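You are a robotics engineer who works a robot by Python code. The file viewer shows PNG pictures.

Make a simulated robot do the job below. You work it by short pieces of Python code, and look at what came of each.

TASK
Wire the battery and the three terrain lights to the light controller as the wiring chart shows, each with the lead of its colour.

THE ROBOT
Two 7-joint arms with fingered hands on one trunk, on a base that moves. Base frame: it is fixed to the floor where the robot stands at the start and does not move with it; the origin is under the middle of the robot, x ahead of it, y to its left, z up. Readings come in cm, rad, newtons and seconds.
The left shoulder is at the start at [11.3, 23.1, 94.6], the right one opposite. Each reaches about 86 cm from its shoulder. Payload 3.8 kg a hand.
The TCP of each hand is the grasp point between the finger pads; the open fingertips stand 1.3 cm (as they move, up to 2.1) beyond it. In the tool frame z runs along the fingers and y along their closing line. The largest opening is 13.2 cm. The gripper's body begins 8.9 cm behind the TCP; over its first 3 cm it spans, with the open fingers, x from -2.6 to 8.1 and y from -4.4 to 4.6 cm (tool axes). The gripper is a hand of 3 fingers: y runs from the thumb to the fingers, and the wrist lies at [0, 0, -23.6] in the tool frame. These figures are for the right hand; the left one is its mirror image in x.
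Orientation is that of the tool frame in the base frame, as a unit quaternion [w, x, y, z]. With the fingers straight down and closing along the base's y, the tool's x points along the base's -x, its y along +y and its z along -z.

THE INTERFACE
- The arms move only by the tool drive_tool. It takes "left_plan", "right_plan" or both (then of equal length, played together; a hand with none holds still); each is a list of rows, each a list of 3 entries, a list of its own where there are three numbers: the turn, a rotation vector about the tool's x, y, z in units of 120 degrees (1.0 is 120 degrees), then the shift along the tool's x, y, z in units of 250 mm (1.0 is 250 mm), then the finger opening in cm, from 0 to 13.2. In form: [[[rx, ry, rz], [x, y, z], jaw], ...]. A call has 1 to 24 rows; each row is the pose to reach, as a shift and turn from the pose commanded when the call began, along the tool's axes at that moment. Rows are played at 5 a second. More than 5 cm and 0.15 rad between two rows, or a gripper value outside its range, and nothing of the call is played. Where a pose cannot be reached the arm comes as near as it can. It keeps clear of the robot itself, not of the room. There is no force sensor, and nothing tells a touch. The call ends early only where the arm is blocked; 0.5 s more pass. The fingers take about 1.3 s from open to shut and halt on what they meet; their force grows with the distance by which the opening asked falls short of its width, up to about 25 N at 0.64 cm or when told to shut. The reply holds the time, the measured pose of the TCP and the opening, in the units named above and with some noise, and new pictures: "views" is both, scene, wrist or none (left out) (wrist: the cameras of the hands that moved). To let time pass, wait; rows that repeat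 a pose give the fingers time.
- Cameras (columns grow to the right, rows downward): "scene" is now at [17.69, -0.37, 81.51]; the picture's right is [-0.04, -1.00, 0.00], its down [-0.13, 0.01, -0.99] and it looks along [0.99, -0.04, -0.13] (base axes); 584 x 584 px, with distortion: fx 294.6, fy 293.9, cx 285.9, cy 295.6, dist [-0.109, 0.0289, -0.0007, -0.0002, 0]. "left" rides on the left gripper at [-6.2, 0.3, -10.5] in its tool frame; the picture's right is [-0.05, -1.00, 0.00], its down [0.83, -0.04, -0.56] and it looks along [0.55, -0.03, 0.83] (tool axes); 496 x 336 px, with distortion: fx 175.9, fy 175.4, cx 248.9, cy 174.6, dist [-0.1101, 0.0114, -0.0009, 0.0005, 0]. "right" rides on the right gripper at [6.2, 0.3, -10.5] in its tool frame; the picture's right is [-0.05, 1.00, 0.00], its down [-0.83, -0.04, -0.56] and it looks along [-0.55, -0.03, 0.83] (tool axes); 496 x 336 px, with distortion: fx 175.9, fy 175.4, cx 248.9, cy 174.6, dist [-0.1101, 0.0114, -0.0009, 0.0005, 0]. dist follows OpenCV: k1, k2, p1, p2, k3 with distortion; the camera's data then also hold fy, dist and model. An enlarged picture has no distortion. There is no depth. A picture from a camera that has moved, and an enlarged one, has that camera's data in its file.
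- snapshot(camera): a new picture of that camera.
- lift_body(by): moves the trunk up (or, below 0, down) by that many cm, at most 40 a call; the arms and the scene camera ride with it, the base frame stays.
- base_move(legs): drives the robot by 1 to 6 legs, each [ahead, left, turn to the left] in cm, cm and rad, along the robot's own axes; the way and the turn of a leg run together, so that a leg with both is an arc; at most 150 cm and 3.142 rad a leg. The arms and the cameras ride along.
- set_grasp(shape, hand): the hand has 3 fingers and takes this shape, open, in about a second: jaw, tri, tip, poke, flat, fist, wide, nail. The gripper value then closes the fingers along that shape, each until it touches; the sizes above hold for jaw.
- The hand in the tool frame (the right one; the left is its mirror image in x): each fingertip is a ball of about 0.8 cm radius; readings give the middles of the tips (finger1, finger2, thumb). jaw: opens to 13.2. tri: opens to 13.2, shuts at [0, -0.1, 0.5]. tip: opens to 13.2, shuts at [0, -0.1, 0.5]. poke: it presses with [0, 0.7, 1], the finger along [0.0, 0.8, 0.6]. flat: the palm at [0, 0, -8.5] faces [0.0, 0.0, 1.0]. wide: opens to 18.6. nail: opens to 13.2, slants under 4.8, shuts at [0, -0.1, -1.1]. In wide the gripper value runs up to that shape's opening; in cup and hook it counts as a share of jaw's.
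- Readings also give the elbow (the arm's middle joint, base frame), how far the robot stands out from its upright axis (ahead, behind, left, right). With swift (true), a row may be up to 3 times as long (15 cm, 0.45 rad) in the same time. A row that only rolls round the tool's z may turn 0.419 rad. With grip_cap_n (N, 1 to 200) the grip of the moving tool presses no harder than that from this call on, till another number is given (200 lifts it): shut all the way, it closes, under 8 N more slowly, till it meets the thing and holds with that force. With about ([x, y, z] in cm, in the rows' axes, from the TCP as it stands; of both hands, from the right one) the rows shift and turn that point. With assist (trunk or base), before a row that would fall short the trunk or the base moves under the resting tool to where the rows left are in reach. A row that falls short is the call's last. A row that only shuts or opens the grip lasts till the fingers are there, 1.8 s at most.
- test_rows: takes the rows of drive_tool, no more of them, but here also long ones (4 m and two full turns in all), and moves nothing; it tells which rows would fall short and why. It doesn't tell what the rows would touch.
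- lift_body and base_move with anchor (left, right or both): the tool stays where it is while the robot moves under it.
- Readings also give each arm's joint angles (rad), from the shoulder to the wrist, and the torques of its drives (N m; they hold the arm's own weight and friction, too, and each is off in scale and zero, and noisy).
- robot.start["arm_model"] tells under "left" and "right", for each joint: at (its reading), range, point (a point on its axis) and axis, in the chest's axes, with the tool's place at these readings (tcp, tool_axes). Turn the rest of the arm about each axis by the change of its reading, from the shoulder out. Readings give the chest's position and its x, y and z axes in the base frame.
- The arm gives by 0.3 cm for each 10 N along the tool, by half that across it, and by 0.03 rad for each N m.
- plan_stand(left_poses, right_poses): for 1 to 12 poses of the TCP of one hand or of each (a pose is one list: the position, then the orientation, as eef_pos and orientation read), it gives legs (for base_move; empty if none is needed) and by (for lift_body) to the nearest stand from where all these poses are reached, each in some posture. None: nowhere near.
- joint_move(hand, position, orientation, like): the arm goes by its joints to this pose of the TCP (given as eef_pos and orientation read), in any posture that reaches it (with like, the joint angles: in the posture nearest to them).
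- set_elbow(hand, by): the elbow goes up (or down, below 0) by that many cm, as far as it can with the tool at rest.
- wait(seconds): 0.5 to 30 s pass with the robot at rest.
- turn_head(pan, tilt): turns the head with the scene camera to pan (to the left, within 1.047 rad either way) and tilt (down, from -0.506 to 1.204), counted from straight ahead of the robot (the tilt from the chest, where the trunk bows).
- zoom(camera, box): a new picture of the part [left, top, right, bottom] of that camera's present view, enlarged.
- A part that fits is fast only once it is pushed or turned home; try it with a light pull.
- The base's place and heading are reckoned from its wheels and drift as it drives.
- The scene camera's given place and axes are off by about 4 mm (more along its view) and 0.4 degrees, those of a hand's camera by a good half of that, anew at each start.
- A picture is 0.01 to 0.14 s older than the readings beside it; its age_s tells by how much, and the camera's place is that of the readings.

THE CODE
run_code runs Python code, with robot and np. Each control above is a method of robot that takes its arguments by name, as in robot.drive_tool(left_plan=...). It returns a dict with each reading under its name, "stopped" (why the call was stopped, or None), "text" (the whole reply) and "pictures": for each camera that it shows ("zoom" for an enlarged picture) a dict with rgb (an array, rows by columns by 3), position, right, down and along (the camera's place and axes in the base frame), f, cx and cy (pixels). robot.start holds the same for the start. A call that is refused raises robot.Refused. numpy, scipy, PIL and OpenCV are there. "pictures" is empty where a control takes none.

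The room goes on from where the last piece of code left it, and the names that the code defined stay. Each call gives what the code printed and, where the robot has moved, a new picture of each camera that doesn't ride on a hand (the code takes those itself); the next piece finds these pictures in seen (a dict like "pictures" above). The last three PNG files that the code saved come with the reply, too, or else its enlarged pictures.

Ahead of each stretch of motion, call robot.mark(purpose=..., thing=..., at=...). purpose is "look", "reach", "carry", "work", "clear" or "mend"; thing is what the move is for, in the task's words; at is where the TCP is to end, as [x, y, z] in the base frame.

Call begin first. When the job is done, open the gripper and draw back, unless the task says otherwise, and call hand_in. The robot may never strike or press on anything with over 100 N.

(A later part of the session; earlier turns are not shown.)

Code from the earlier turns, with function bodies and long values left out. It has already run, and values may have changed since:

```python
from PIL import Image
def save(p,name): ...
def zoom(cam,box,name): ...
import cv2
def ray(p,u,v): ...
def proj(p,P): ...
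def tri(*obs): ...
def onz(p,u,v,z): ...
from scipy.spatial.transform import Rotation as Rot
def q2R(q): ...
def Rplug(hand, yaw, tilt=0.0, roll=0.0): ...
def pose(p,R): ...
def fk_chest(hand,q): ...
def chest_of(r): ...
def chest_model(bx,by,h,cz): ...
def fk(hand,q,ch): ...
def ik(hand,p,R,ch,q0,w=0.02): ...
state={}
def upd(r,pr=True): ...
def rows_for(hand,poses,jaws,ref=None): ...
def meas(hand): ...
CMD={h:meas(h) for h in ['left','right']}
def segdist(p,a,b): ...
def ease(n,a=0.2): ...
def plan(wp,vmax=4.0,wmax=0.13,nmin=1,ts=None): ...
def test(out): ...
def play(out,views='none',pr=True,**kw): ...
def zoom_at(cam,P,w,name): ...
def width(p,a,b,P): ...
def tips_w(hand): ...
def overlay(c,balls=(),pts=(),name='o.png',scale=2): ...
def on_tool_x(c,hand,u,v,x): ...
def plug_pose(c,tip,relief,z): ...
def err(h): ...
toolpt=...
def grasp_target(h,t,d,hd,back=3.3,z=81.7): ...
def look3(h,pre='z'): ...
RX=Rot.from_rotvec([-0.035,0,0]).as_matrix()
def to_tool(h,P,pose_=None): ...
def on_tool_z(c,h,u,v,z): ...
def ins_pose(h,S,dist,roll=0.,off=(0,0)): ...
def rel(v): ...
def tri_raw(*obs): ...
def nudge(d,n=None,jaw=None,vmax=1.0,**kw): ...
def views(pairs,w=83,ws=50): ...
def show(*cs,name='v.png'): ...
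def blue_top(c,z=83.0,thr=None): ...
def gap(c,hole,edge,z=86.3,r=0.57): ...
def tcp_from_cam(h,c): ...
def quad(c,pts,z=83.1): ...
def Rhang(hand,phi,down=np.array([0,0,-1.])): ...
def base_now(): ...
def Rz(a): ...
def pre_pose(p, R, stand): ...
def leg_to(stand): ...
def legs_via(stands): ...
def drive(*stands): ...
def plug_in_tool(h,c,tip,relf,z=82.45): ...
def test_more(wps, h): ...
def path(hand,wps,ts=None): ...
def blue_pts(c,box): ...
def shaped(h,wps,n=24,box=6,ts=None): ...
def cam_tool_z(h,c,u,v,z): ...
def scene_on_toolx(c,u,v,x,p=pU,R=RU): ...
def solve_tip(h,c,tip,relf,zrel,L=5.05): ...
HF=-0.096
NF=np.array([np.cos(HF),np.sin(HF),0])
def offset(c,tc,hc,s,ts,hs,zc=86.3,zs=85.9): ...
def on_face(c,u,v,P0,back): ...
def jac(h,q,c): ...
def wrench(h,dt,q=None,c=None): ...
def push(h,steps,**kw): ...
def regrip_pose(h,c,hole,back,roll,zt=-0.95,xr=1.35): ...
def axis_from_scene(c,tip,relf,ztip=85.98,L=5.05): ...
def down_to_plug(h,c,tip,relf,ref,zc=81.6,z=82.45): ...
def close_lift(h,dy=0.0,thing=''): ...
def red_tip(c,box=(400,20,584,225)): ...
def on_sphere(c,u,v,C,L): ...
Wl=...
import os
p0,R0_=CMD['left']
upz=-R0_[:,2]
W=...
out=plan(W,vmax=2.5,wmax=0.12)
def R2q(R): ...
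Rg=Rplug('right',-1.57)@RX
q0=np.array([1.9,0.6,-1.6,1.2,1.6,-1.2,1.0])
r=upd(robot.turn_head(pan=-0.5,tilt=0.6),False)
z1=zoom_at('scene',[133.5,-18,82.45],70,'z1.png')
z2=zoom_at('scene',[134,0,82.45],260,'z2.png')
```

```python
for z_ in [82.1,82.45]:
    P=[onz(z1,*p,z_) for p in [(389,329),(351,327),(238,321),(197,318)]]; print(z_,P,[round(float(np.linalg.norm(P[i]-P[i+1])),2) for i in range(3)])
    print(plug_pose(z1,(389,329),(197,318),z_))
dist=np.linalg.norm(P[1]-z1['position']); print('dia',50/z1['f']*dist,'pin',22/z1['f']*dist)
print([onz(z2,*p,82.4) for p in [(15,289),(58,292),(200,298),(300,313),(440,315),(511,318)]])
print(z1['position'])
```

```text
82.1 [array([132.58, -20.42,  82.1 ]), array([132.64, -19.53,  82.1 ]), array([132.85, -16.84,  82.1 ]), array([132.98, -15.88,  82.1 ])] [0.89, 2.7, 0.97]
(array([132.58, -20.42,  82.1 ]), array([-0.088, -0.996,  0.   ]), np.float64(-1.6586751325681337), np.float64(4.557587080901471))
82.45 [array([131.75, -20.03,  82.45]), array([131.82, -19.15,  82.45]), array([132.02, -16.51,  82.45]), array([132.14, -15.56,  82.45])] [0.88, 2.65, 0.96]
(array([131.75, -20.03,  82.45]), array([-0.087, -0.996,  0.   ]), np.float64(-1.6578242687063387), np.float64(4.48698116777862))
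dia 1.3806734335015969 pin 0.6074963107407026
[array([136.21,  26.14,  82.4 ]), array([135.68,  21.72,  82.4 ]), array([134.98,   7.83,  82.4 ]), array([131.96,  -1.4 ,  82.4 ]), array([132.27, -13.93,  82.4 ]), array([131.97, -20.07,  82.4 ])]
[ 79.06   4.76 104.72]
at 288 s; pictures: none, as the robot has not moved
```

```python
print('wall foot',onz(z1,300,212,81.85),'battery back corner',onz(z1,398,560,82.2))
a,d,hd,Ln=plug_pose(z1,(389,329),(197,318),82.47)
Rg=Rplug('right',hd)@RX; g=a-Rg@np.array([-3.0,-0.2,-0.85]); print(g,hd)
pa=np.array([g[0],g[1],83.6])
W=[(np.array([117,-2,102.]),Rplug('right',-0.55),2.3),(np.array([129,-14,93.5]),Rplug('right',-1.5),2.3),(pa+[0,0,3.2],Rg,2.3),(pa,Rg,2.3)]
out=plan({'right':W},vmax=3.5,wmax=0.135); test(out)
ch=chest_of(state); q=np.array(state['right_joint angles'])
Wlift=[(np.array([132,-14,92.]),Rplug('right',hd+0.1,0.1),0),(np.array([132,-5,106.]),Rplug('right',-1.25,0.5),0),(np.array([131.5,5,119.]),Rplug('right',-0.6,0.9),0),(np.array([131,10,129.]),Rplug('right',-0.1,1.2),0),(np.array([129,11,139.]),Rplug('right',0.35,1.3),0)]
for p,R,j in out['right'][::3]+[(g,Rg,0)]+Wlift:
    q,e1,e2=ik('right',p,R,ch,q); pts=fk('right',q,ch)[2]; print(p.round(1),q.round(2),e1,e2,pts[3].round(0),pts[5].round(0))
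```

```text
wall foot [141.25 -21.11  81.85] battery back corner [120.5  -16.33  82.2 ]
[132.196 -17.042  81.628] -1.6600440704921158
24 rows: every row is in reach
right fingertips at the last pose, as now bent (base frame): [[134.1, -16.2, 84.7], [133.8, -18.6, 84.7], [130.0, -17.0, 84.6]]
[102.8  11.5 105.1] [ 2.25  0.99 -1.86  1.86  2.09 -1.24 -0.44] 0.0 0.0 [104. -17. 137.] [103.  11. 129.]
[105.4   9.  105. ] [ 2.26  1.06 -1.92  1.86  2.09 -1.24 -0.32] 0.0 0.0 [104. -20. 137.] [105.   9. 129.]
[110.4   4.4 104. ] [ 2.25  1.18 -2.02  1.84  2.07 -1.23 -0.1 ] 0.0 0.0 [104. -24. 136.] [110.   4. 128.]
[115.4  -0.5 102.5] [ 2.23  1.27 -2.11  1.76  2.05 -1.22  0.1 ] 0.0 0.0 [104. -27. 135.] [115.  -0. 126.]
[120.5  -5.5 100.5] [ 2.19  1.33 -2.18  1.64  2.06 -1.19  0.3 ] 0.0 0.0 [104. -29. 134.] [121.  -5. 124.]
[125.6 -10.7  97. ] [ 2.08  1.34 -2.24  1.46  2.1  -1.14  0.46] 0.0 0.0 [105. -29. 132.] [126. -11. 121.]
[130.4 -15.3  91.7] [ 1.91  1.3  -2.26  1.24  2.19 -1.06  0.58] 0.0 0.0 [106. -28. 128.] [130. -15. 115.]
[132.2 -17.   85. ] [ 1.73  1.22 -2.24  1.11  2.24 -0.94  0.59] 0.0 0.0 [108. -27. 124.] [131. -17. 109.]
[132.2 -17.   81.6] [ 1.64  1.18 -2.22  1.06  2.27 -0.89  0.57] 0.0 0.0 [108. -26. 122.] [131. -17. 105.]
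[132. -14.  92.] [ 1.88  1.16 -2.26  1.08  2.19 -1.15  0.59] 0.0 0.0 [108. -24. 127.] [132. -12. 116.]
[132.  -5. 106.] [ 2.12  0.82 -2.34  0.91  2.04 -1.53  0.48] 0.0 0.0 [105. -13. 132.] [128.   6. 127.]
[131.5   5.  119. ] [ 2.41  0.68 -2.39  1.17  1.71 -1.43  0.26] 0.0 0.0 [100.  -9. 140.] [116.  15. 134.]
[131.  10. 129.] [ 2.64  0.79 -2.41  1.51  1.31 -1.16  0.23] 0.0 0.0 [ 96. -14. 145.] [109.  12. 138.]
[129.  11. 139.] [ 2.82  1.08 -2.37  1.65  1.19 -0.83 -0.08] 0.0 0.0 [ 95. -24. 147.] [108.   3. 145.]
at 288 s; pictures: scene
```

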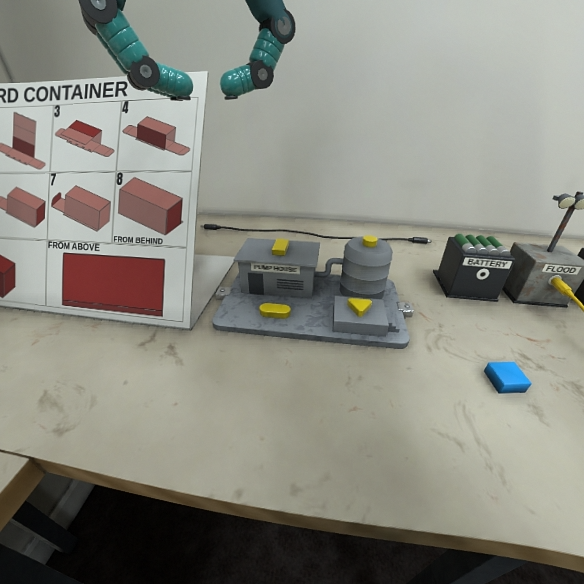

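```python
robot.mark(purpose='reach',thing='black lead, first plug',at=[float(g[0]),float(g[1]),81.6])
r=play(out)
c=zoom_at('right',a-d*2.0,124,'z1.png')
```

```text
left [81.72, 43.25, 107.18] plugdir [0.209 0.978 0.001] z [-0.001  0.002 -1.   ] gap 2.08 q [1.869, 1.435, -1.415, 1.951, 1.911, -1.574, 0.141] elb [52.63, 50.84, 129.46]
right [132.17, -17.2, 83.29] plugdir [-0.09  -0.996 -0.002] z [ 0.034 -0.002 -0.999] gap 2.09 q [1.625, 1.237, -2.093, 1.089, 2.15, -0.96, 0.62] elb [107.96, -28.06, 121.91]
t 293.5 stopped None base [60.85, -1.21, 0.563] chest [60.36, -1.98, 117.57]
right err [-0.03 -0.16 -0.31] [ 0.002  0.001 -0.001] tips [[1.13, 1.83, -1.11], [-1.27, 1.91, -1.13], [0.02, -2.08, -1.17]]
at 294 s; pictures: scene, z1.png
```

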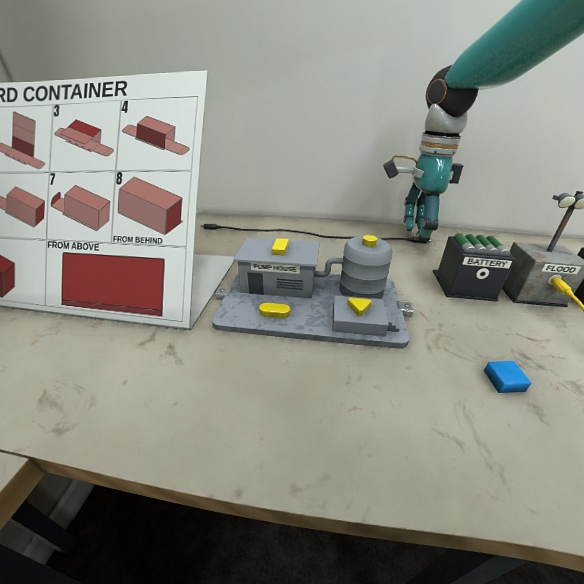

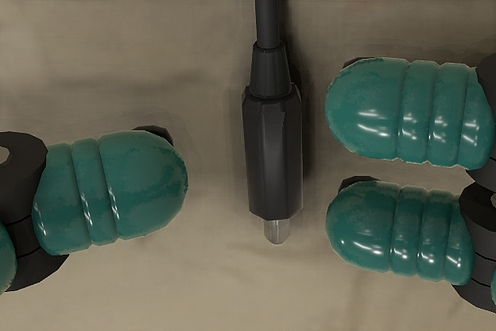

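```python
f=down_to_plug('right',c,(277,243),(268,45),(-3.0,-0.2),81.5)
```

```text
in tool [-3.291  0.098  0.832] [1.311 0.12  0.861] 4.602053889297689 -1.6687352512814202
shift [ 0.345 -0.32  -1.691]
[132.5  -17.62  81.71] [-0.041 -0.257  0.055] cam [132.61  -17.327  81.712] F [ 0.56  0.45 -3.99] [[1.13, 1.83, -1.11], [-1.27, 1.91, -1.13], [-0.02, -1.98, -1.22]]
at 295 s; pictures: scene, z2.png
```

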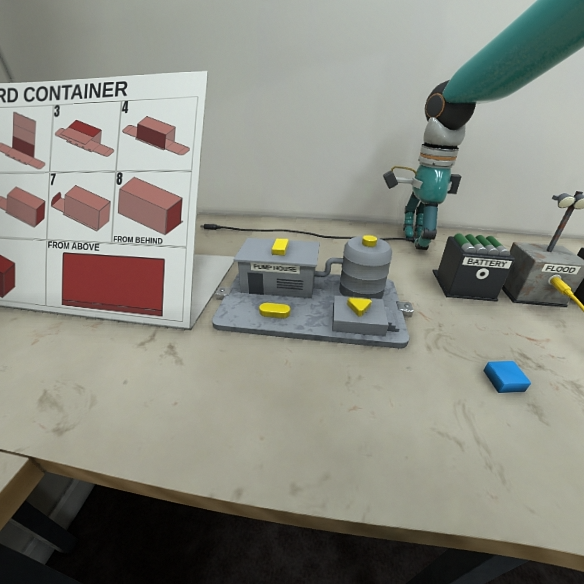

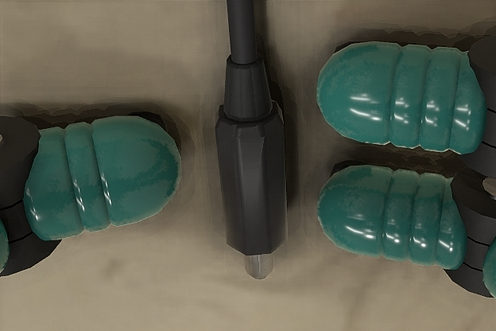

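```python
c=close_lift('right',0.0,'black lead, first plug')
```

```text
closed 0.77
lifted 0.58 [[1.17, 1.05, -1.03], [-1.1, 0.97, -1.0], [0.11, -1.38, -1.21]]
at 298 s; pictures: scene, z2.png
```

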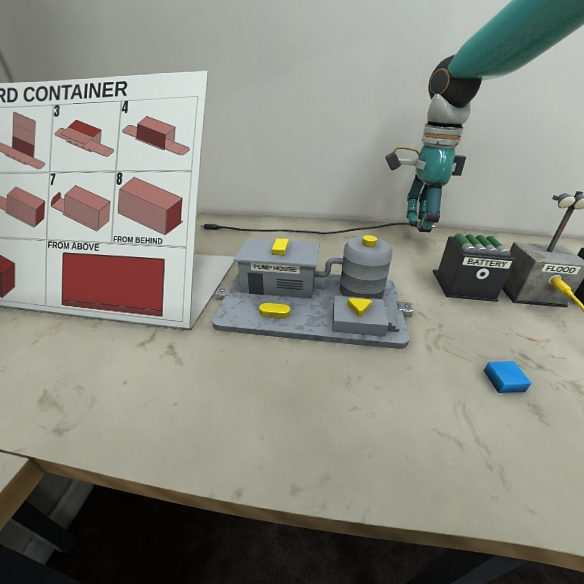

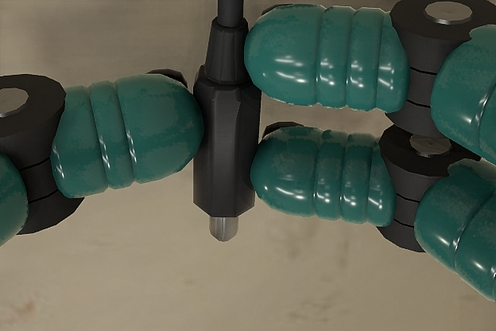

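```python
print('plate corner',onz(z2,87,355,82.0))
Wlift=[(np.array([132.3,-13,93.]),Rplug('right',-1.55,0.1),0),(np.array([132,-3,106.]),Rplug('right',-1.2,0.5),0),(np.array([132,9,118.]),Rplug('right',-0.55,0.9),0),(np.array([132,15,126.]),Rplug('right',0.0,1.15),0),(np.array([131.5,13.5,133.]),Rplug('right',0.22,1.27),0),(np.array([130,9,139.]),Rplug('right',0.35,1.3),0)]
out=plan({'right':Wlift},vmax=3.6,wmax=0.13,ts={'right':[0.13,0.31,0.52,0.72,0.86,1.0]}); test(out)
```

```text
plate corner [123.31  16.32  82.  ]
35 rows: every row is in reach
right fingertips at the last pose, as now bent (base frame): [[128.4, 9.3, 138.0], [129.0, 9.5, 140.3], [129.4, 7.1, 139.2]]
at 298 s; pictures: scene
```

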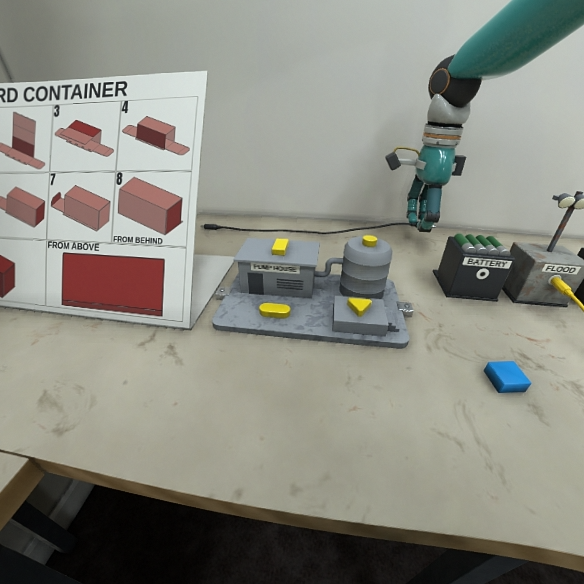

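```python
out=plan({'right':Wlift},vmax=4.6,wmax=0.148); 
if test(out):
    robot.mark(purpose='carry',thing='black lead',at=[130,9,139])
    r=play(out)
    import time
    ims=[]
    for i in range(4):
        c=zoom_at('scene',[128,8,98],200,'t.png'); ims.append(c); time.sleep(0.2)
    os.remove('t.png'); 
    Image.fromarray(np.hstack([cv2.resize(c['rgb'],(380,380)) for c in ims])).save('v.png')
```

```text
26 rows: every row is in reach
right fingertips at the last pose, as now bent (base frame): [[128.4, 9.3, 138.0], [129.0, 9.5, 140.3], [129.4, 7.1, 139.2]]
left [81.73, 43.25, 107.17] plugdir [0.209 0.978 0.001] z [-0.001  0.002 -1.   ] gap 2.08 q [1.861, 1.428, -1.421, 1.948, 1.909, -1.569, 0.138] elb [52.68, 51.04, 129.92]
right [129.8, 8.68, 138.87] plugdir [0.248 0.086 0.965] z [ 0.907  0.329 -0.263] gap 0.57 q [2.576, 1.262, -1.99, 1.681, 1.059, -1.012, -0.225] elb [99.28, -27.2, 141.55]
t 304.5 stopped None base [60.85, -1.21, 0.563] chest [60.21, -2.03, 117.62]
right err [-0.2  -0.32 -0.13] [ 0.005 -0.004 -0.004] tips [[1.17, 1.05, -1.03], [-1.19, 0.96, -1.1], [-0.04, -1.37, -1.25]]
at 306 s; pictures: scene, v.png
```

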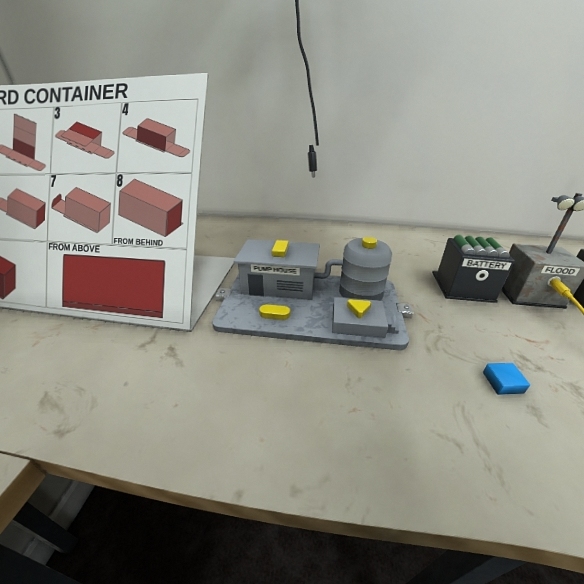

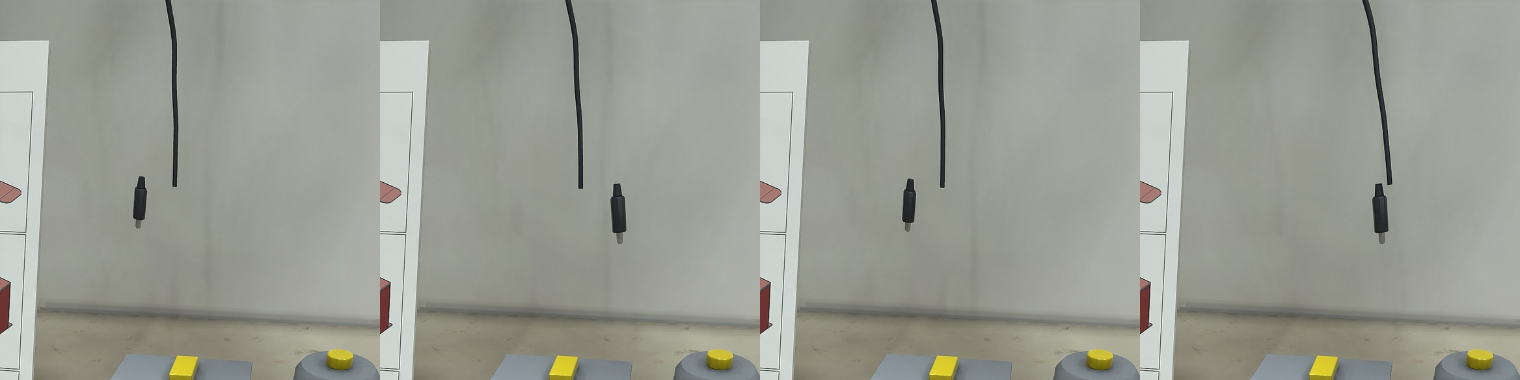

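```python
Wc=[(np.array([117.5,6.5,139.]),Rplug('right',0.35,1.3),0),(np.array([105.5,9.5,137.]),Rplug('right',0.38,1.2),0),(np.array([98,18,132.]),Rplug('right',0.4,1.1),0)]
out={'right':shaped('right',Wc,n=22,box=6)}
if test(out):
    robot.mark(purpose='carry',thing='black lead',at=[98,18,132])
    r=play(out)
    ims=[]
    for i in range(4):
        c=zoom_at('scene',[95,17,92],300,'t.png'); ims.append(c); time.sleep(0.1)
    os.remove('t.png'); 
    Image.fromarray(np.hstack([cv2.resize(c['rgb'],(380,380)) for c in ims])).save('v.png')
```

```text
22 rows: every row is in reach
right fingertips at the last pose, as now bent (base frame): [[96.3, 18.3, 131.3], [97.3, 18.7, 133.4], [97.4, 16.3, 132.5]]
left [81.73, 43.25, 107.17] plugdir [0.209 0.978 0.001] z [-0.001  0.002 -1.   ] gap 2.08 q [1.862, 1.429, -1.421, 1.948, 1.909, -1.569, 0.138] elb [52.68, 51.04, 129.92]
right [97.79, 18.0, 131.85] plugdir [0.421 0.173 0.89 ] z [ 0.821  0.345 -0.455] gap 0.57 q [2.663, 0.853, -1.532, 2.068, 1.45, -1.648, 0.304] elb [93.83, -15.68, 146.98]
t 311.0 stopped None base [60.85, -1.21, 0.563] chest [60.23, -2.02, 117.61]
right err [-0.21  0.   -0.15] [ 0.002  0.003 -0.004] tips [[1.17, 1.05, -1.03], [-1.19, 0.96, -1.1], [-0.04, -1.37, -1.25]]
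at 312 s; pictures: scene, v.png
```

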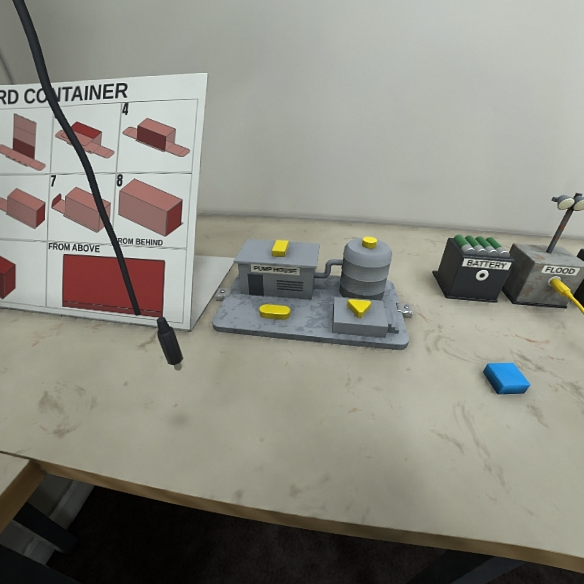

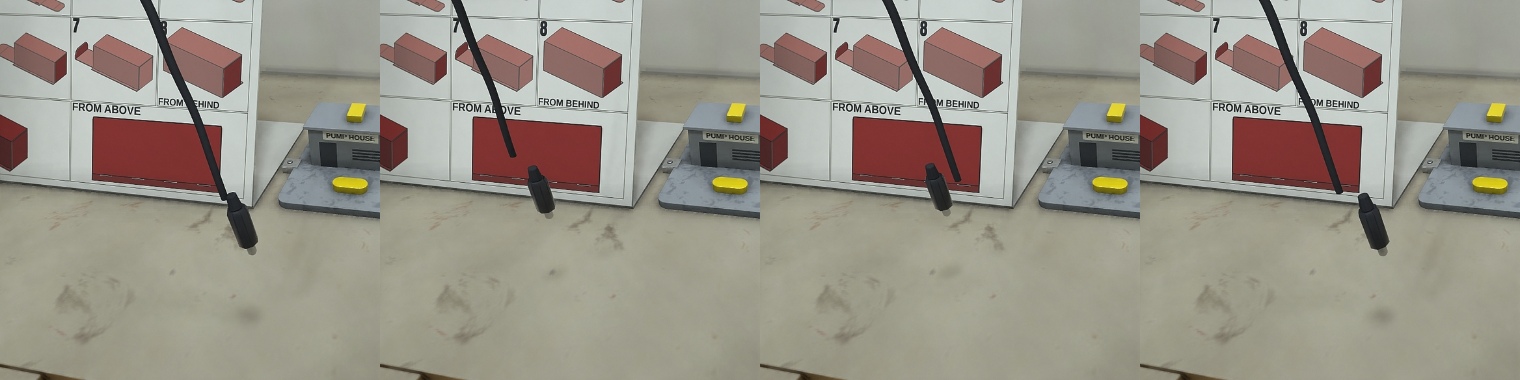

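```python
Wl2=[(np.array(w[0],float)+[0,0,dz],w[1],0) for w,dz in zip(Wl,[2,2,1.5,1,0.5])]
out=plan({'right':Wl2},vmax=3.0,wmax=0.12)
if test(out):
    robot.mark(purpose='carry',thing='black lead',at=[102,-13,95.5])
    r=play(out)
    z=zoom_at('scene',[96,14,82.45],140,'z1.png')
```

```text
24 rows: every row is in reach
right fingertips at the last pose, as now bent (base frame): [[102.1, -11.4, 96.0], [103.2, -13.4, 96.8], [100.6, -13.3, 96.5]]
left [81.72, 43.24, 107.18] plugdir [0.209 0.978 0.001] z [-0.001  0.002 -1.   ] gap 2.08 q [1.854, 1.424, -1.424, 1.943, 1.908, -1.566, 0.134] elb [52.97, 50.74, 129.78]
right [101.86, -13.08, 95.43] plugdir [ 0.434 -0.852  0.292] z [ 0.133 -0.26  -0.956] gap 0.52 q [2.053, 1.477, -2.03, 2.47, 1.555, -1.386, 1.396] elb [103.17, -33.06, 131.89]
t 321.6 stopped None base [60.85, -1.21, 0.563] chest [60.1, -2.01, 117.78]
right err [-0.14 -0.08 -0.07] [ 0.003  0.001 -0.   ] tips [[1.17, 0.99, -1.15], [-1.2, 1.02, -0.99], [-0.04, -1.24, -1.24]]
at 322 s; pictures: scene, z1.png
```

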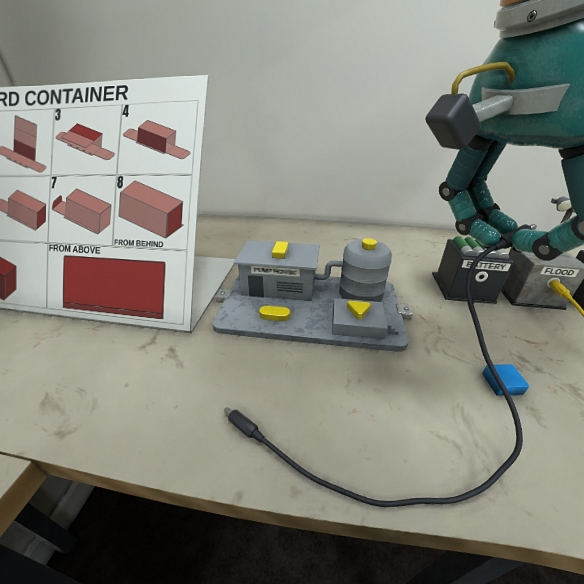

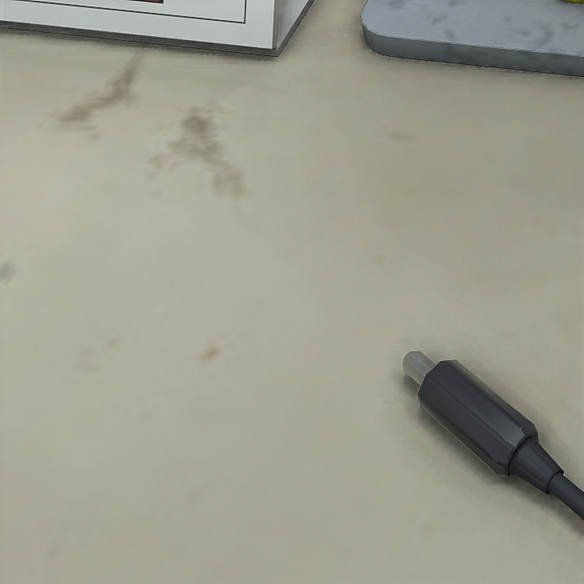

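```python
a,d,hd,Ln=plug_pose(z,(408,357),(555,482),82.47); print(a,d,hd,Ln)
Rg=Rplug('left',hd)@RX
g=a-Rg@np.array([2.95,-0.37,-0.85]); print(g)
pa=np.array([g[0],g[1],83.6])
W=[(np.array([g[0]-2,g[1]+7,95.]),Rplug('left',hd+0.1)@RX,2.3),(pa+[0,0,3.5],Rg,2.3),(pa,Rg,2.3)]
out=plan({'left':W},vmax=3.5,wmax=0.12)
if test(out) and 4.2<Ln<4.9:
    robot.mark(purpose='reach',thing='black lead, second plug',at=[float(g[0]),float(g[1]),81.6])
    r=play(out)
    c=zoom_at('left',a-d*2.0,124,'z1.png')
```

```text
[94.1  11.04 82.47] [0.586 0.81  0.   ] 0.9446114266419378 4.504675349012401
[92.695  8.416 81.633]
19 rows: every row is in reach
left fingertips at the last pose, as now bent (base frame): [[93.5, 6.3, 84.6], [94.9, 8.3, 84.7], [91.0, 9.6, 84.7]]
left [92.74, 8.42, 83.49] plugdir [ 0.584  0.812 -0.003] z [ 0.024 -0.021 -0.999] gap 2.08 q [1.723, 0.323, -1.63, 1.768, 1.463, -1.199, 0.63] elb [80.39, 34.56, 117.64]
right [101.86, -13.03, 95.43] plugdir [ 0.434 -0.852  0.292] z [ 0.133 -0.26  -0.956] gap 0.56 q [2.066, 1.487, -2.023, 2.478, 1.56, -1.395, 1.398] elb [103.22, -33.25, 131.45]
t 325.7 stopped None base [60.85, -1.21, 0.563] chest [60.24, -1.97, 117.54]
left err [ 0.05  0.   -0.11] [-0.001  0.004  0.002] tips [[-1.18, 1.9, -0.96], [1.23, 1.89, -1.05], [-0.01, -2.06, -1.14]]
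at 326 s; pictures: scene, z1.png
```

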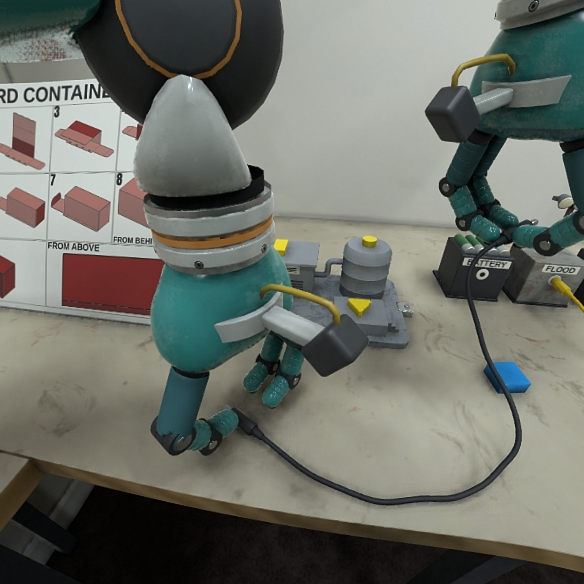

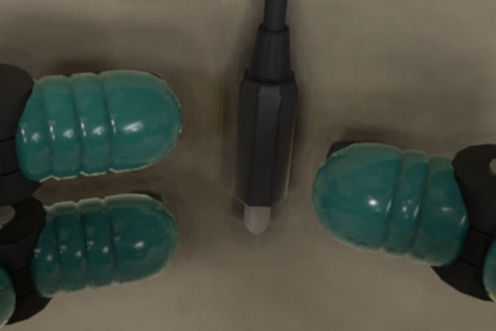

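```python
f=down_to_plug('left',c,(255,233),(274,27),(2.95,-0.37),81.5)
```

```text
in tool [ 2.603 -0.655  0.925] [-1.966 -0.673  0.94 ] 4.568632180423367 0.943931161248967
shift [-0.398 -0.147 -1.79 ]
[92.3   8.23 81.63] [ 0.004 -0.038  0.075] cam [92.258  8.239 81.509] F [ 0.05 -0.65 -5.36] [[-1.21, 1.9, -1.09], [1.23, 1.89, -1.05], [-0.05, -1.97, -1.25]]
at 327 s; pictures: scene, z2.png
```

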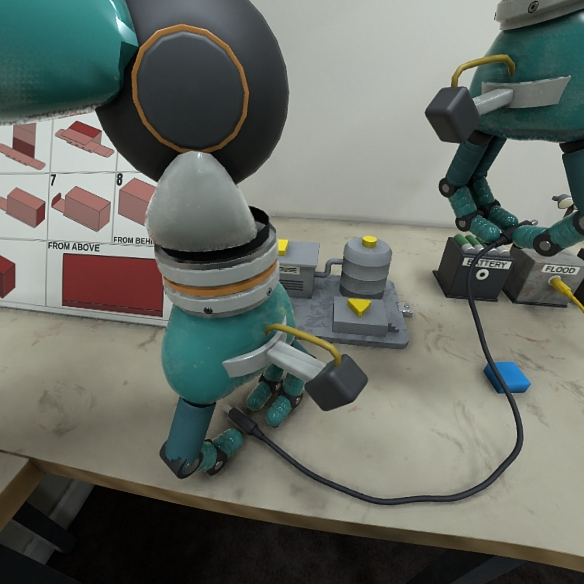

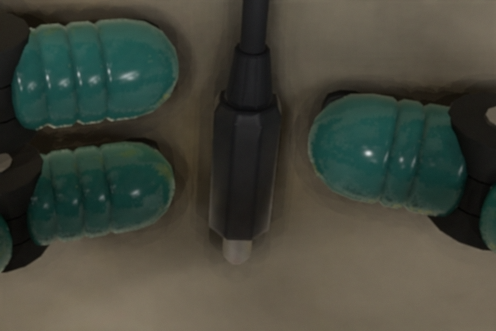

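```python
c=close_lift('left',0.0,'black lead, second plug')
```

```text
closed 0.73
lifted 0.56 [[-1.22, 0.95, -1.03], [1.25, 1.01, -1.07], [0.02, -1.42, -1.26]]
at 329 s; pictures: scene, z2.png
```

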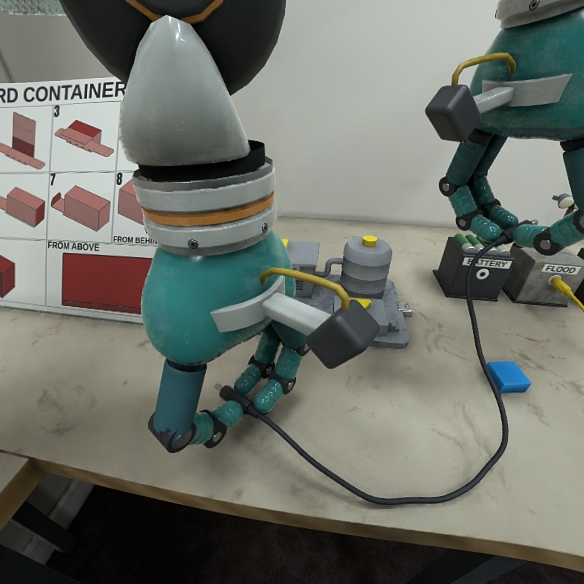

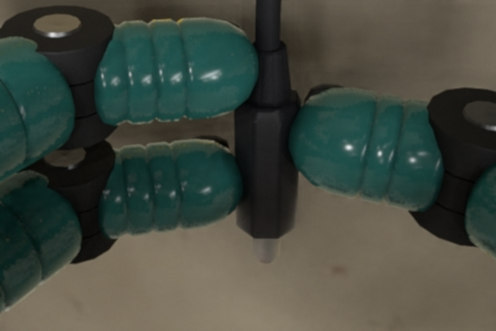

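```python
standI=(55.3,-29.2,-0.09)
pr_,Rr_=pre_pose([99,-38,104],Rplug('right',HF),standI); pl_,Rl_=pre_pose([99,-15.5,106],Rplug('left',HF),standI)
print(pr_,pl_)
W={'right':[(np.array([101.5,-3,102.5]),Rplug('right',-0.4,0.15),0),(pr_,Rr_,0)],'left':[(np.array([92,16,96.]),Rplug('left',0.8),0),(pl_,Rl_,0)]}
out=plan(W,vmax=3.0,wmax=0.12)
print([round(float(np.linalg.norm(a[0]-b[0])),1) for a,b in zip(out['left'],out['right'])])
if test(out):
    robot.mark(purpose='carry',thing='black lead',at=[float(x) for x in pr_])
    r=play(out)
    robot.turn_head(pan=0,tilt=0.65)
    if min(state['left_finger_gap'],state['right_finger_gap'])>0.35:
        robot.mark(purpose='carry',thing='black lead',at=[99,-38,104])
        r=drive((55.8,-17,0.24),standI); sc=r['pictures']['scene']
        a1=zoom_at('left',toolpt('left',[1,0,-0.7]),124,'t.png'); a2=zoom_at('right',toolpt('right',[-1,0,-0.7]),124,'t.png'); os.remove('t.png'); show(a1,a2)
        zs=zoom_at('scene',[110,-29,87],220,'z1.png'); zh=zoom_at('scene',toolpt('right',[0,0,-3]),200,'z2.png')
```

```text
[100.906  18.351 104.   ] [ 87.236  36.222 106.   ]
[25.6, 25.4, 25.1, 24.7, 24.3, 23.9, 23.5, 23.1, 22.8, 22.6, 22.4, 22.3, 22.3, 22.3, 22.4, 22.5, 22.6, 22.6]
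18 rows: every row is in reach
left fingertips at the last pose, as now bent (base frame): [[86.7, 34.8, 107.1], [88.8, 36.0, 107.1], [86.5, 37.4, 107.2]]
right fingertips at the last pose, as now bent (base frame): [[99.4, 18.5, 105.0], [101.4, 19.8, 104.9], [101.6, 17.2, 105.1]]
left [87.17, 36.19, 106.21] plugdir [0.85  0.527 0.002] z [ 0.002  0.001 -1.   ] gap 0.56 q [1.857, 1.194, -1.347, 1.923, 1.88, -1.571, -0.445] elb [60.78, 50.0, 128.69]
right [100.95, 18.33, 104.06] plugdir [0.851 0.525 0.008] z [ 0.004  0.009 -1.   ] gap 0.44 q [2.096, 0.799, -1.639, 1.693, 1.984, -1.351, -0.325] elb [104.95, -11.02, 132.91]
t 333.6 stopped None base [60.85, -1.21, 0.563] chest [60.44, -2.08, 117.49]
right err [ 0.04 -0.02  0.06] [ 0.009 -0.004 -0.004] tips [[1.21, 0.88, -1.11], [-1.17, 0.88, -1.11], [-0.04, -1.24, -1.24]]
left err [-0.07 -0.03  0.21] [ 0.001 -0.002 -0.002] tips [[-1.22, 0.95, -1.03], [1.25, 1.01, -1.07], [0.02, -1.42, -1.26]]
left [99.14, -14.64, 106.06] plugdir [ 0.996 -0.094  0.004] z [ 0.004 -0.002 -1.   ] gap 0.56 q [1.855, 1.194, -1.349, 1.922, 1.88, -1.571, -0.447] elb [86.31, 11.8, 128.53]
right [99.08, -37.38, 103.99] plugdir [ 0.996 -0.094  0.002] z [ 0.002  0.002 -1.   ] gap 0.41 q [2.094, 0.799, -1.639, 1.691, 1.986, -1.354, -0.326] elb [84.7, -62.86, 132.71]
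t 338.5 stopped None base [55.68, -29.4, -0.09] chest [54.77, -28.85, 117.62]
at 339 s; pictures: scene, v.png, z1.png, z2.png
```

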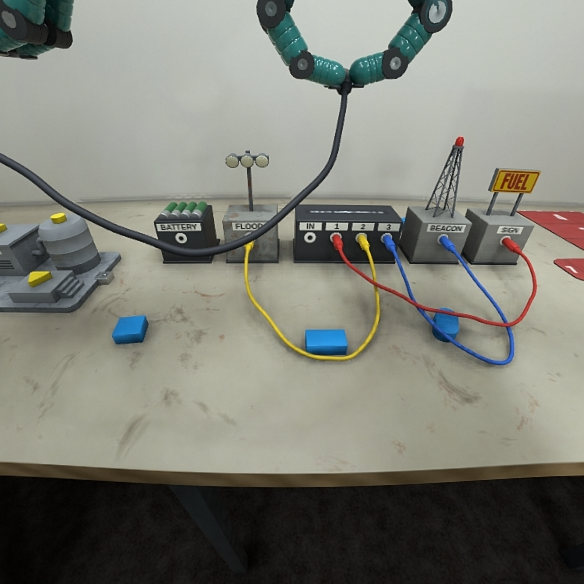

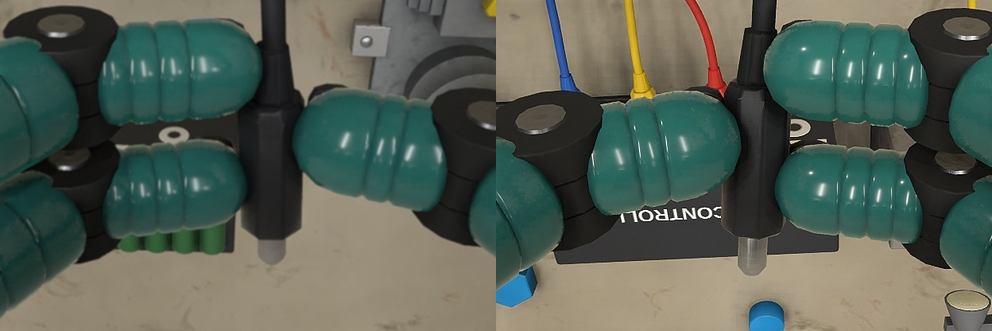

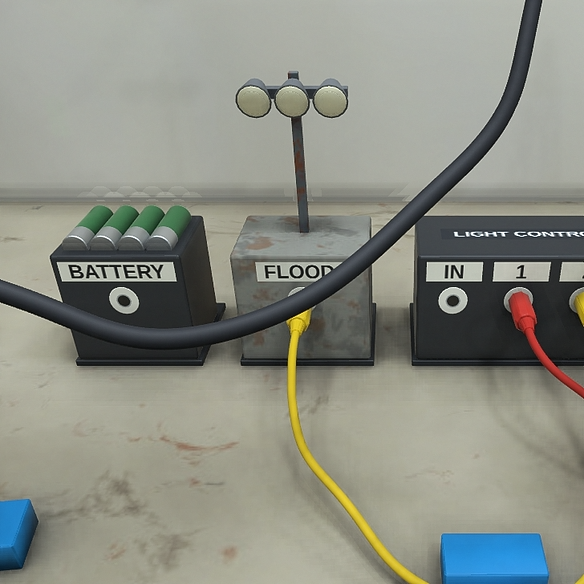

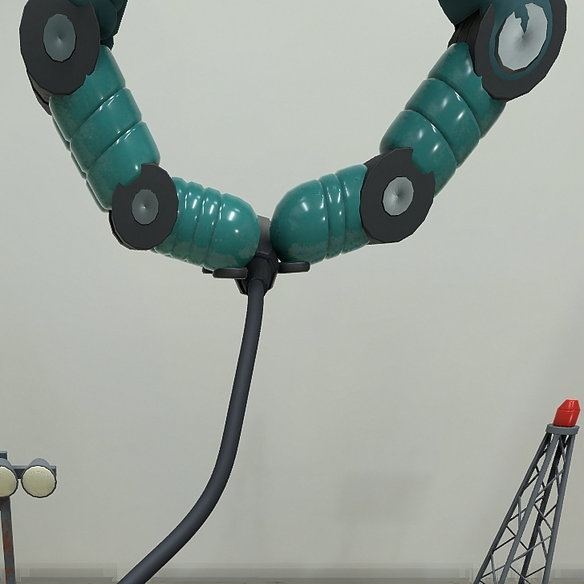

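```python
pc,Rc=tcp_from_cam('right',a2)
def on_toolx(c,u,v,x,p,R):
    o,d=ray(c,u,v); o=R.T@(o-p); d=R.T@d; return (o+d*(x-o[0])/d[0]).round(2)
for nm,px,x in [('f tip ball',(228,232),1.2),('f distal kn',(144,205),2.1),('f distal kn bottom',(144,250),2.1),('f mid kn',(59,41),2.2),('f mid kn left',(20,41),2.2),('t tip ball',(303,230),0),('t distal kn',(397,196),1.1),('t distal kn bottom',(397,243),1.1),('t mid kn',(520,38),1.2),('nail',(230,275),1.2),('relief',(260,283),1.5),('tip',(263,226),-2.9)]:
    print(nm,on_toolx(zh,*px,x,pc,Rc))
for zr in [-0.1,-0.3,-0.5]:
    print('R',zr,[x.round(3) for x in solve_tip('right',a2,(256,275),(266,31),zr,L=4.55)])
for zr in [-0.6,-0.9]: print('L',zr,[x.round(3) for x in solve_tip('left',a1,(271,264),(273,44),zr,L=4.55)])
print('IN',onz(zs,453,300,85.9),'BAT',onz(zs,123,300,85.9),'1',onz(zs,519,301,85.9),'FLOOD',onz(zs,303,300,85.9))
```

```text
f tip ball [ 1.2   0.88 -0.88]
f distal kn [ 2.1   3.01 -1.35]
f distal kn bottom [ 2.1   2.98 -0.52]
f mid kn [ 2.2   4.91 -4.  ]
f mid kn left [ 2.2   5.74 -4.  ]
t tip ball [ 0.   -1.21 -0.96]
t distal kn [ 1.1  -3.15 -1.57]
t distal kn bottom [ 1.1  -3.37 -0.68]
t mid kn [ 1.2  -5.17 -4.22]
nail [ 1.2   0.74 -0.03]
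relief [1.5  0.01 0.13]
tip [-2.9  -0.64 -1.13]
R -0.1 [array([-3.02 , -0.468, -1.536]), array([-0.944, -0.091, -0.316]), array([ 1.277, -0.052, -0.1  ])]
R -0.3 [array([-2.974, -0.464, -1.581]), array([-0.955, -0.092, -0.282]), array([ 1.372, -0.045, -0.3  ])]
R -0.5 [array([-2.92 , -0.46 , -1.634]), array([-0.964, -0.093, -0.249]), array([ 1.467, -0.038, -0.5  ])]
L -0.6 [array([ 3.229, -0.636, -1.028]), array([ 0.994, -0.06 , -0.094]), array([-1.293, -0.362, -0.6  ])]
L -0.9 [array([ 3.092, -0.622, -1.165]), array([ 0.996, -0.062, -0.058]), array([-1.441, -0.342, -0.9  ])]
IN [111.78 -37.39  85.9 ] BAT [113.39 -19.31  85.9 ] 1 [111.33 -40.98  85.9 ] FLOOD [112.51 -29.17  85.9 ]
at 339 s; pictures: none, as the robot has not moved
```

```python
zb=zoom_at('scene',[97,-27,82.5],260,'z1.png'); print(blue_top(zb))
Rs=Rplug('right',0.0)@RX
W={'right':[(np.array([102,-28,96.]),Rplug('right',-0.05),0),(np.array([104.3,-22.3,86.]),Rs,0),(np.array([104.5,-21.8,82.15]),Rs,0)],
   'left':[(np.array([97.5,-7,106.]),Rplug('left',0.1),0),(np.array([97,-5,105.]),Rplug('left',0.3),0)]}
out=plan(W,vmax=2.5,wmax=0.1); test(out)
print([np.round(a[0]-b[0],0).tolist() for a,b in zip(out['left'],out['right'])])
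```

```text
[(98.6, -16.0, 3.3, 3.0, 6.4), (95.0, -36.5, 4.0, 2.7, 84.9)]
15 rows: every row is in reach
left fingertips at the last pose, as now bent (base frame): [[96.0, -6.3, 106.1], [98.4, -5.7, 106.1], [96.5, -3.8, 106.3]]
right fingertips at the last pose, as now bent (base frame): [[103.4, -20.9, 83.1], [105.8, -20.9, 83.2], [104.6, -23.0, 83.2]]
[[-0.0, 23.0, 2.0], [-1.0, 22.0, 3.0], [-1.0, 22.0, 4.0], [-2.0, 21.0, 5.0], [-3.0, 21.0, 7.0], [-4.0, 20.0, 9.0], [-4.0, 20.0, 10.0], [-5.0, 19.0, 12.0], [-6.0, 18.0, 14.0], [-6.0, 17.0, 16.0], [-7.0, 17.0, 18.0], [-7.0, 17.0, 20.0], [-7.0, 17.0, 21.0], [-7.0, 17.0, 22.0], [-7.0, 17.0, 23.0]]
at 339 s; pictures: scene, z1.png
```

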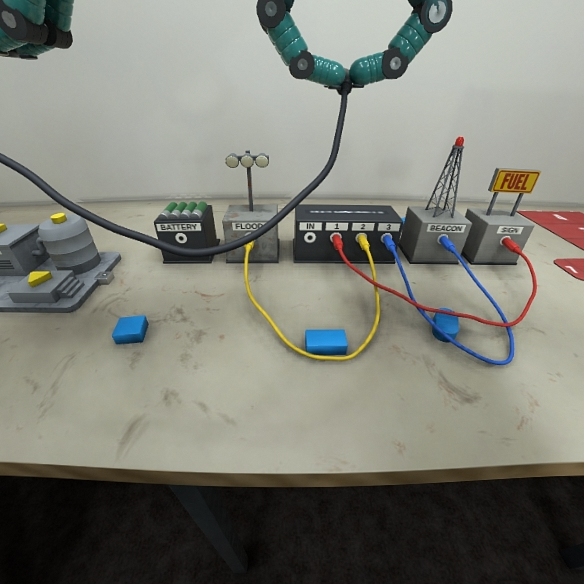

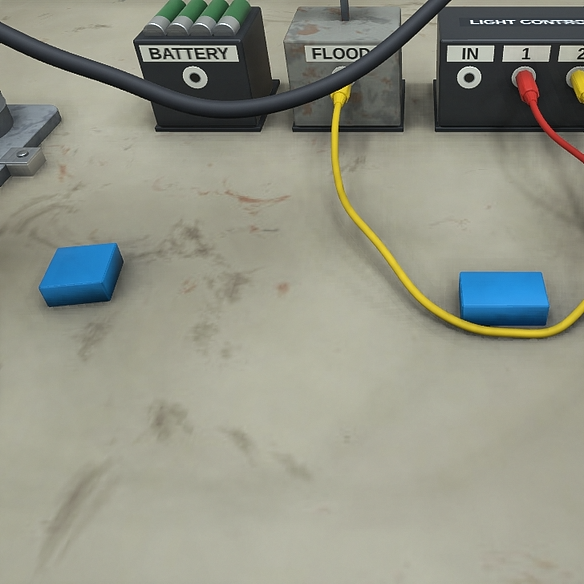

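```python
Rs=Rplug('right',0.0)@RX
W={'right':[(np.array([102,-29,96.]),Rplug('right',-0.05),0),(np.array([104.3,-23,86.]),Rs,0),(np.array([104.5,-22.0,82.15]),Rs,0)],
   'left':[(np.array([91,-12.5,106.]),Rplug('left',0.0),0),(np.array([88,-12,105.5]),Rplug('left',0.1),0)]}
out=plan(W,vmax=2.5,wmax=0.1)
if test(out):
    robot.mark(purpose='mend',thing='black lead, first plug slipped in the grip',at=[104.5,-22,82.15])
    r=play(out)
    c=zoom_at('right',toolpt('right',[-1,0,-0.7]),124,'z1.png')
```

```text
15 rows: every row is in reach
left fingertips at the last pose, as now bent (base frame): [[86.8, -13.1, 106.7], [89.2, -13.0, 106.6], [87.8, -10.7, 106.8]]
right fingertips at the last pose, as now bent (base frame): [[103.4, -21.1, 83.1], [105.8, -21.1, 83.2], [104.6, -23.2, 83.2]]
left [87.86, -12.1, 105.48] plugdir [ 0.995  0.1   -0.004] z [-0.004  0.004 -1.   ] gap 0.46 q [1.859, 1.401, -1.292, 2.351, 1.957, -1.518, -0.031] elb [81.64, 17.09, 129.98]
right [104.64, -21.95, 82.11] plugdir [ 1.    -0.     0.006] z [ 0.006  0.034 -0.999] gap 0.43 q [1.756, 0.115, -1.716, 0.942, 1.808, -1.159, -0.52] elb [88.31, -45.5, 116.53]
t 342.0 stopped None base [55.68, -29.41, -0.09] chest [54.72, -28.89, 117.64]
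right err [ 0.14  0.05 -0.04] [-0.001 -0.006 -0.   ] tips [[1.17, 0.89, -1.0], [-1.25, 0.95, -1.16], [-0.02, -1.21, -1.31]]
left err [-0.14 -0.1  -0.02] [0.004 0.004 0.   ] tips [[-1.17, 0.72, -1.15], [1.17, 0.94, -1.08], [0.0, -1.36, -1.33]]
at 342 s; pictures: scene, z1.png
```

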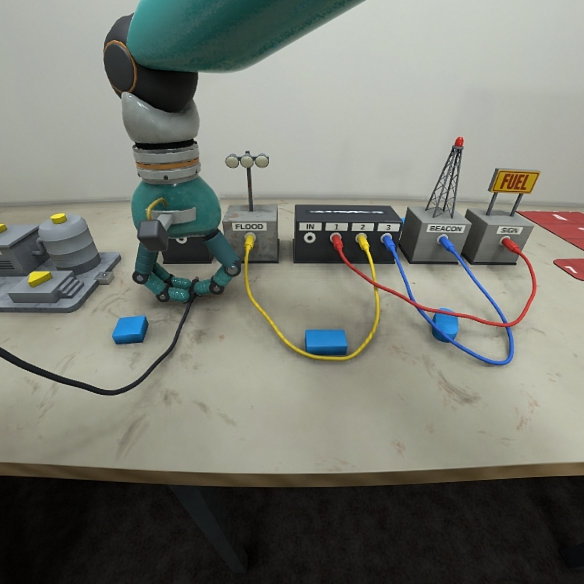

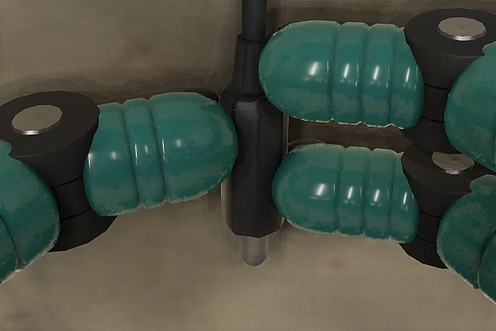

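```python
p0,R0_=CMD['right']
play({'right':[(p0,R0_,2.3)]},pr=False)
c=zoom_at('right',toolpt('right',[-1,0,-0.4]),124,'z1.png'); a1=zoom_at('left',toolpt('left',[1,0,-0.7]),124,'z2.png'); print(state['left_finger_gap'],state['right_fingertips'])
```

```text
0.26 [[1.19, 1.93, -1.02], [-1.19, 1.94, -1.06], [0.03, -2.13, -1.27]]
at 343 s; pictures: scene, z1.png, z2.png
```

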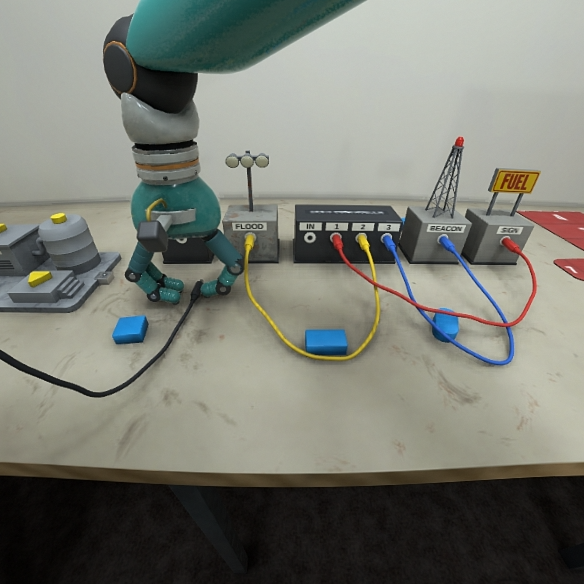

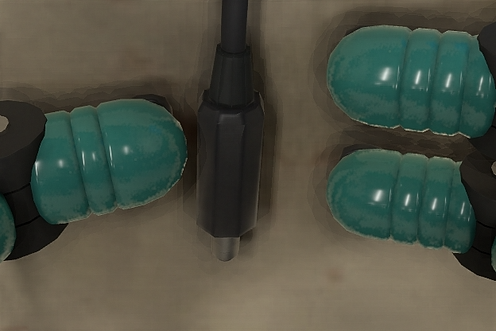

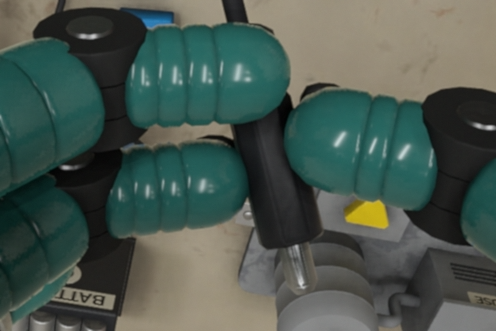

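```python
Rs=Rplug('left',0.75)@RX
W={'left':[(np.array([93.5,-5,95.5]),Rplug('left',0.45),0),(np.array([96,2.5,86.5]),Rs,0),(np.array([96.5,4,82.7]),Rs,0)]}
out=plan(W,vmax=3.2,wmax=0.12)
if test(out):
    robot.mark(purpose='mend',thing='black lead, second plug slipped in the grip',at=[96.5,4,82.7])
    r=play(out)
    a1=zoom_at('left',toolpt('left',[1,0,-0.2]),150,'z2.png'); c=zoom_at('right',toolpt('right',[-1,0,-0.4]),124,'z1.png')
```

```text
12 rows: every row is in reach
left fingertips at the last pose, as now bent (base frame): [[95.7, 2.9, 84.0], [97.8, 4.1, 83.8], [95.5, 4.9, 83.9]]
left [96.47, 3.88, 82.6] plugdir [0.732 0.682 0.005] z [ 0.025 -0.02  -0.999] gap 0.22 q [1.335, 1.531, -1.602, 2.007, 1.477, -1.009, 0.061] elb [77.03, 22.22, 121.69]
right [104.62, -22.06, 81.93] plugdir [ 1.    -0.     0.006] z [ 0.006  0.034 -0.999] gap 2.13 q [1.752, 0.112, -1.716, 0.939, 1.808, -1.157, -0.522] elb [88.0, -45.52, 116.12]
t 346.1 stopped None base [55.68, -29.41, -0.09] chest [54.59, -28.91, 117.62]
left err [-0.03 -0.12 -0.1 ] [ 0.005 -0.001 -0.   ] tips [[-1.18, 0.41, -1.19], [1.16, 0.88, -1.13], [-0.01, -1.16, -1.18]]
at 346 s; pictures: scene, z2.png, z1.png
```

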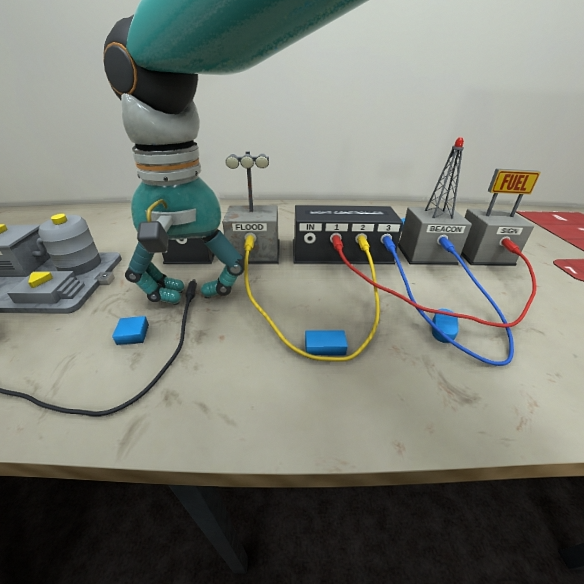

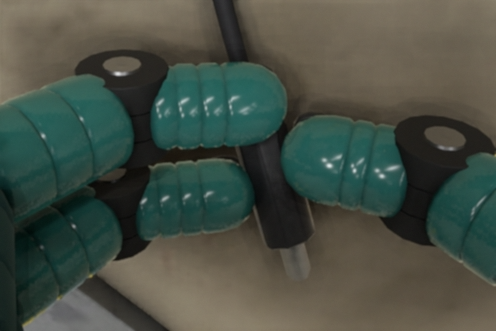

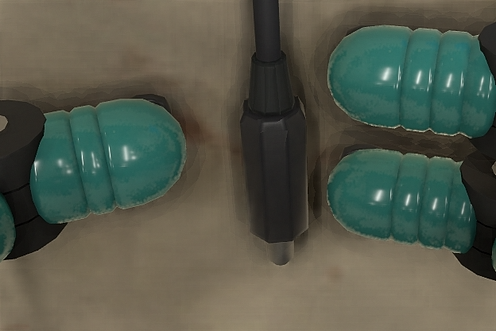

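```python
p0,R0_=CMD['left']
play({'left':[(p0,R0_,2.5)]},pr=False)
c=zoom_at('right',toolpt('right',[-1,0,-0.4]),124,'z1.png'); a1=zoom_at('left',toolpt('left',[1,0,0]),124,'z2.png'); print(state['left_finger_gap'],state['left_fingertips'])
```

```text
2.41 [[-1.25, 1.98, -1.03], [1.14, 1.98, -1.02], [0.03, -2.22, -1.23]]
at 348 s; pictures: scene, z1.png, z2.png
```

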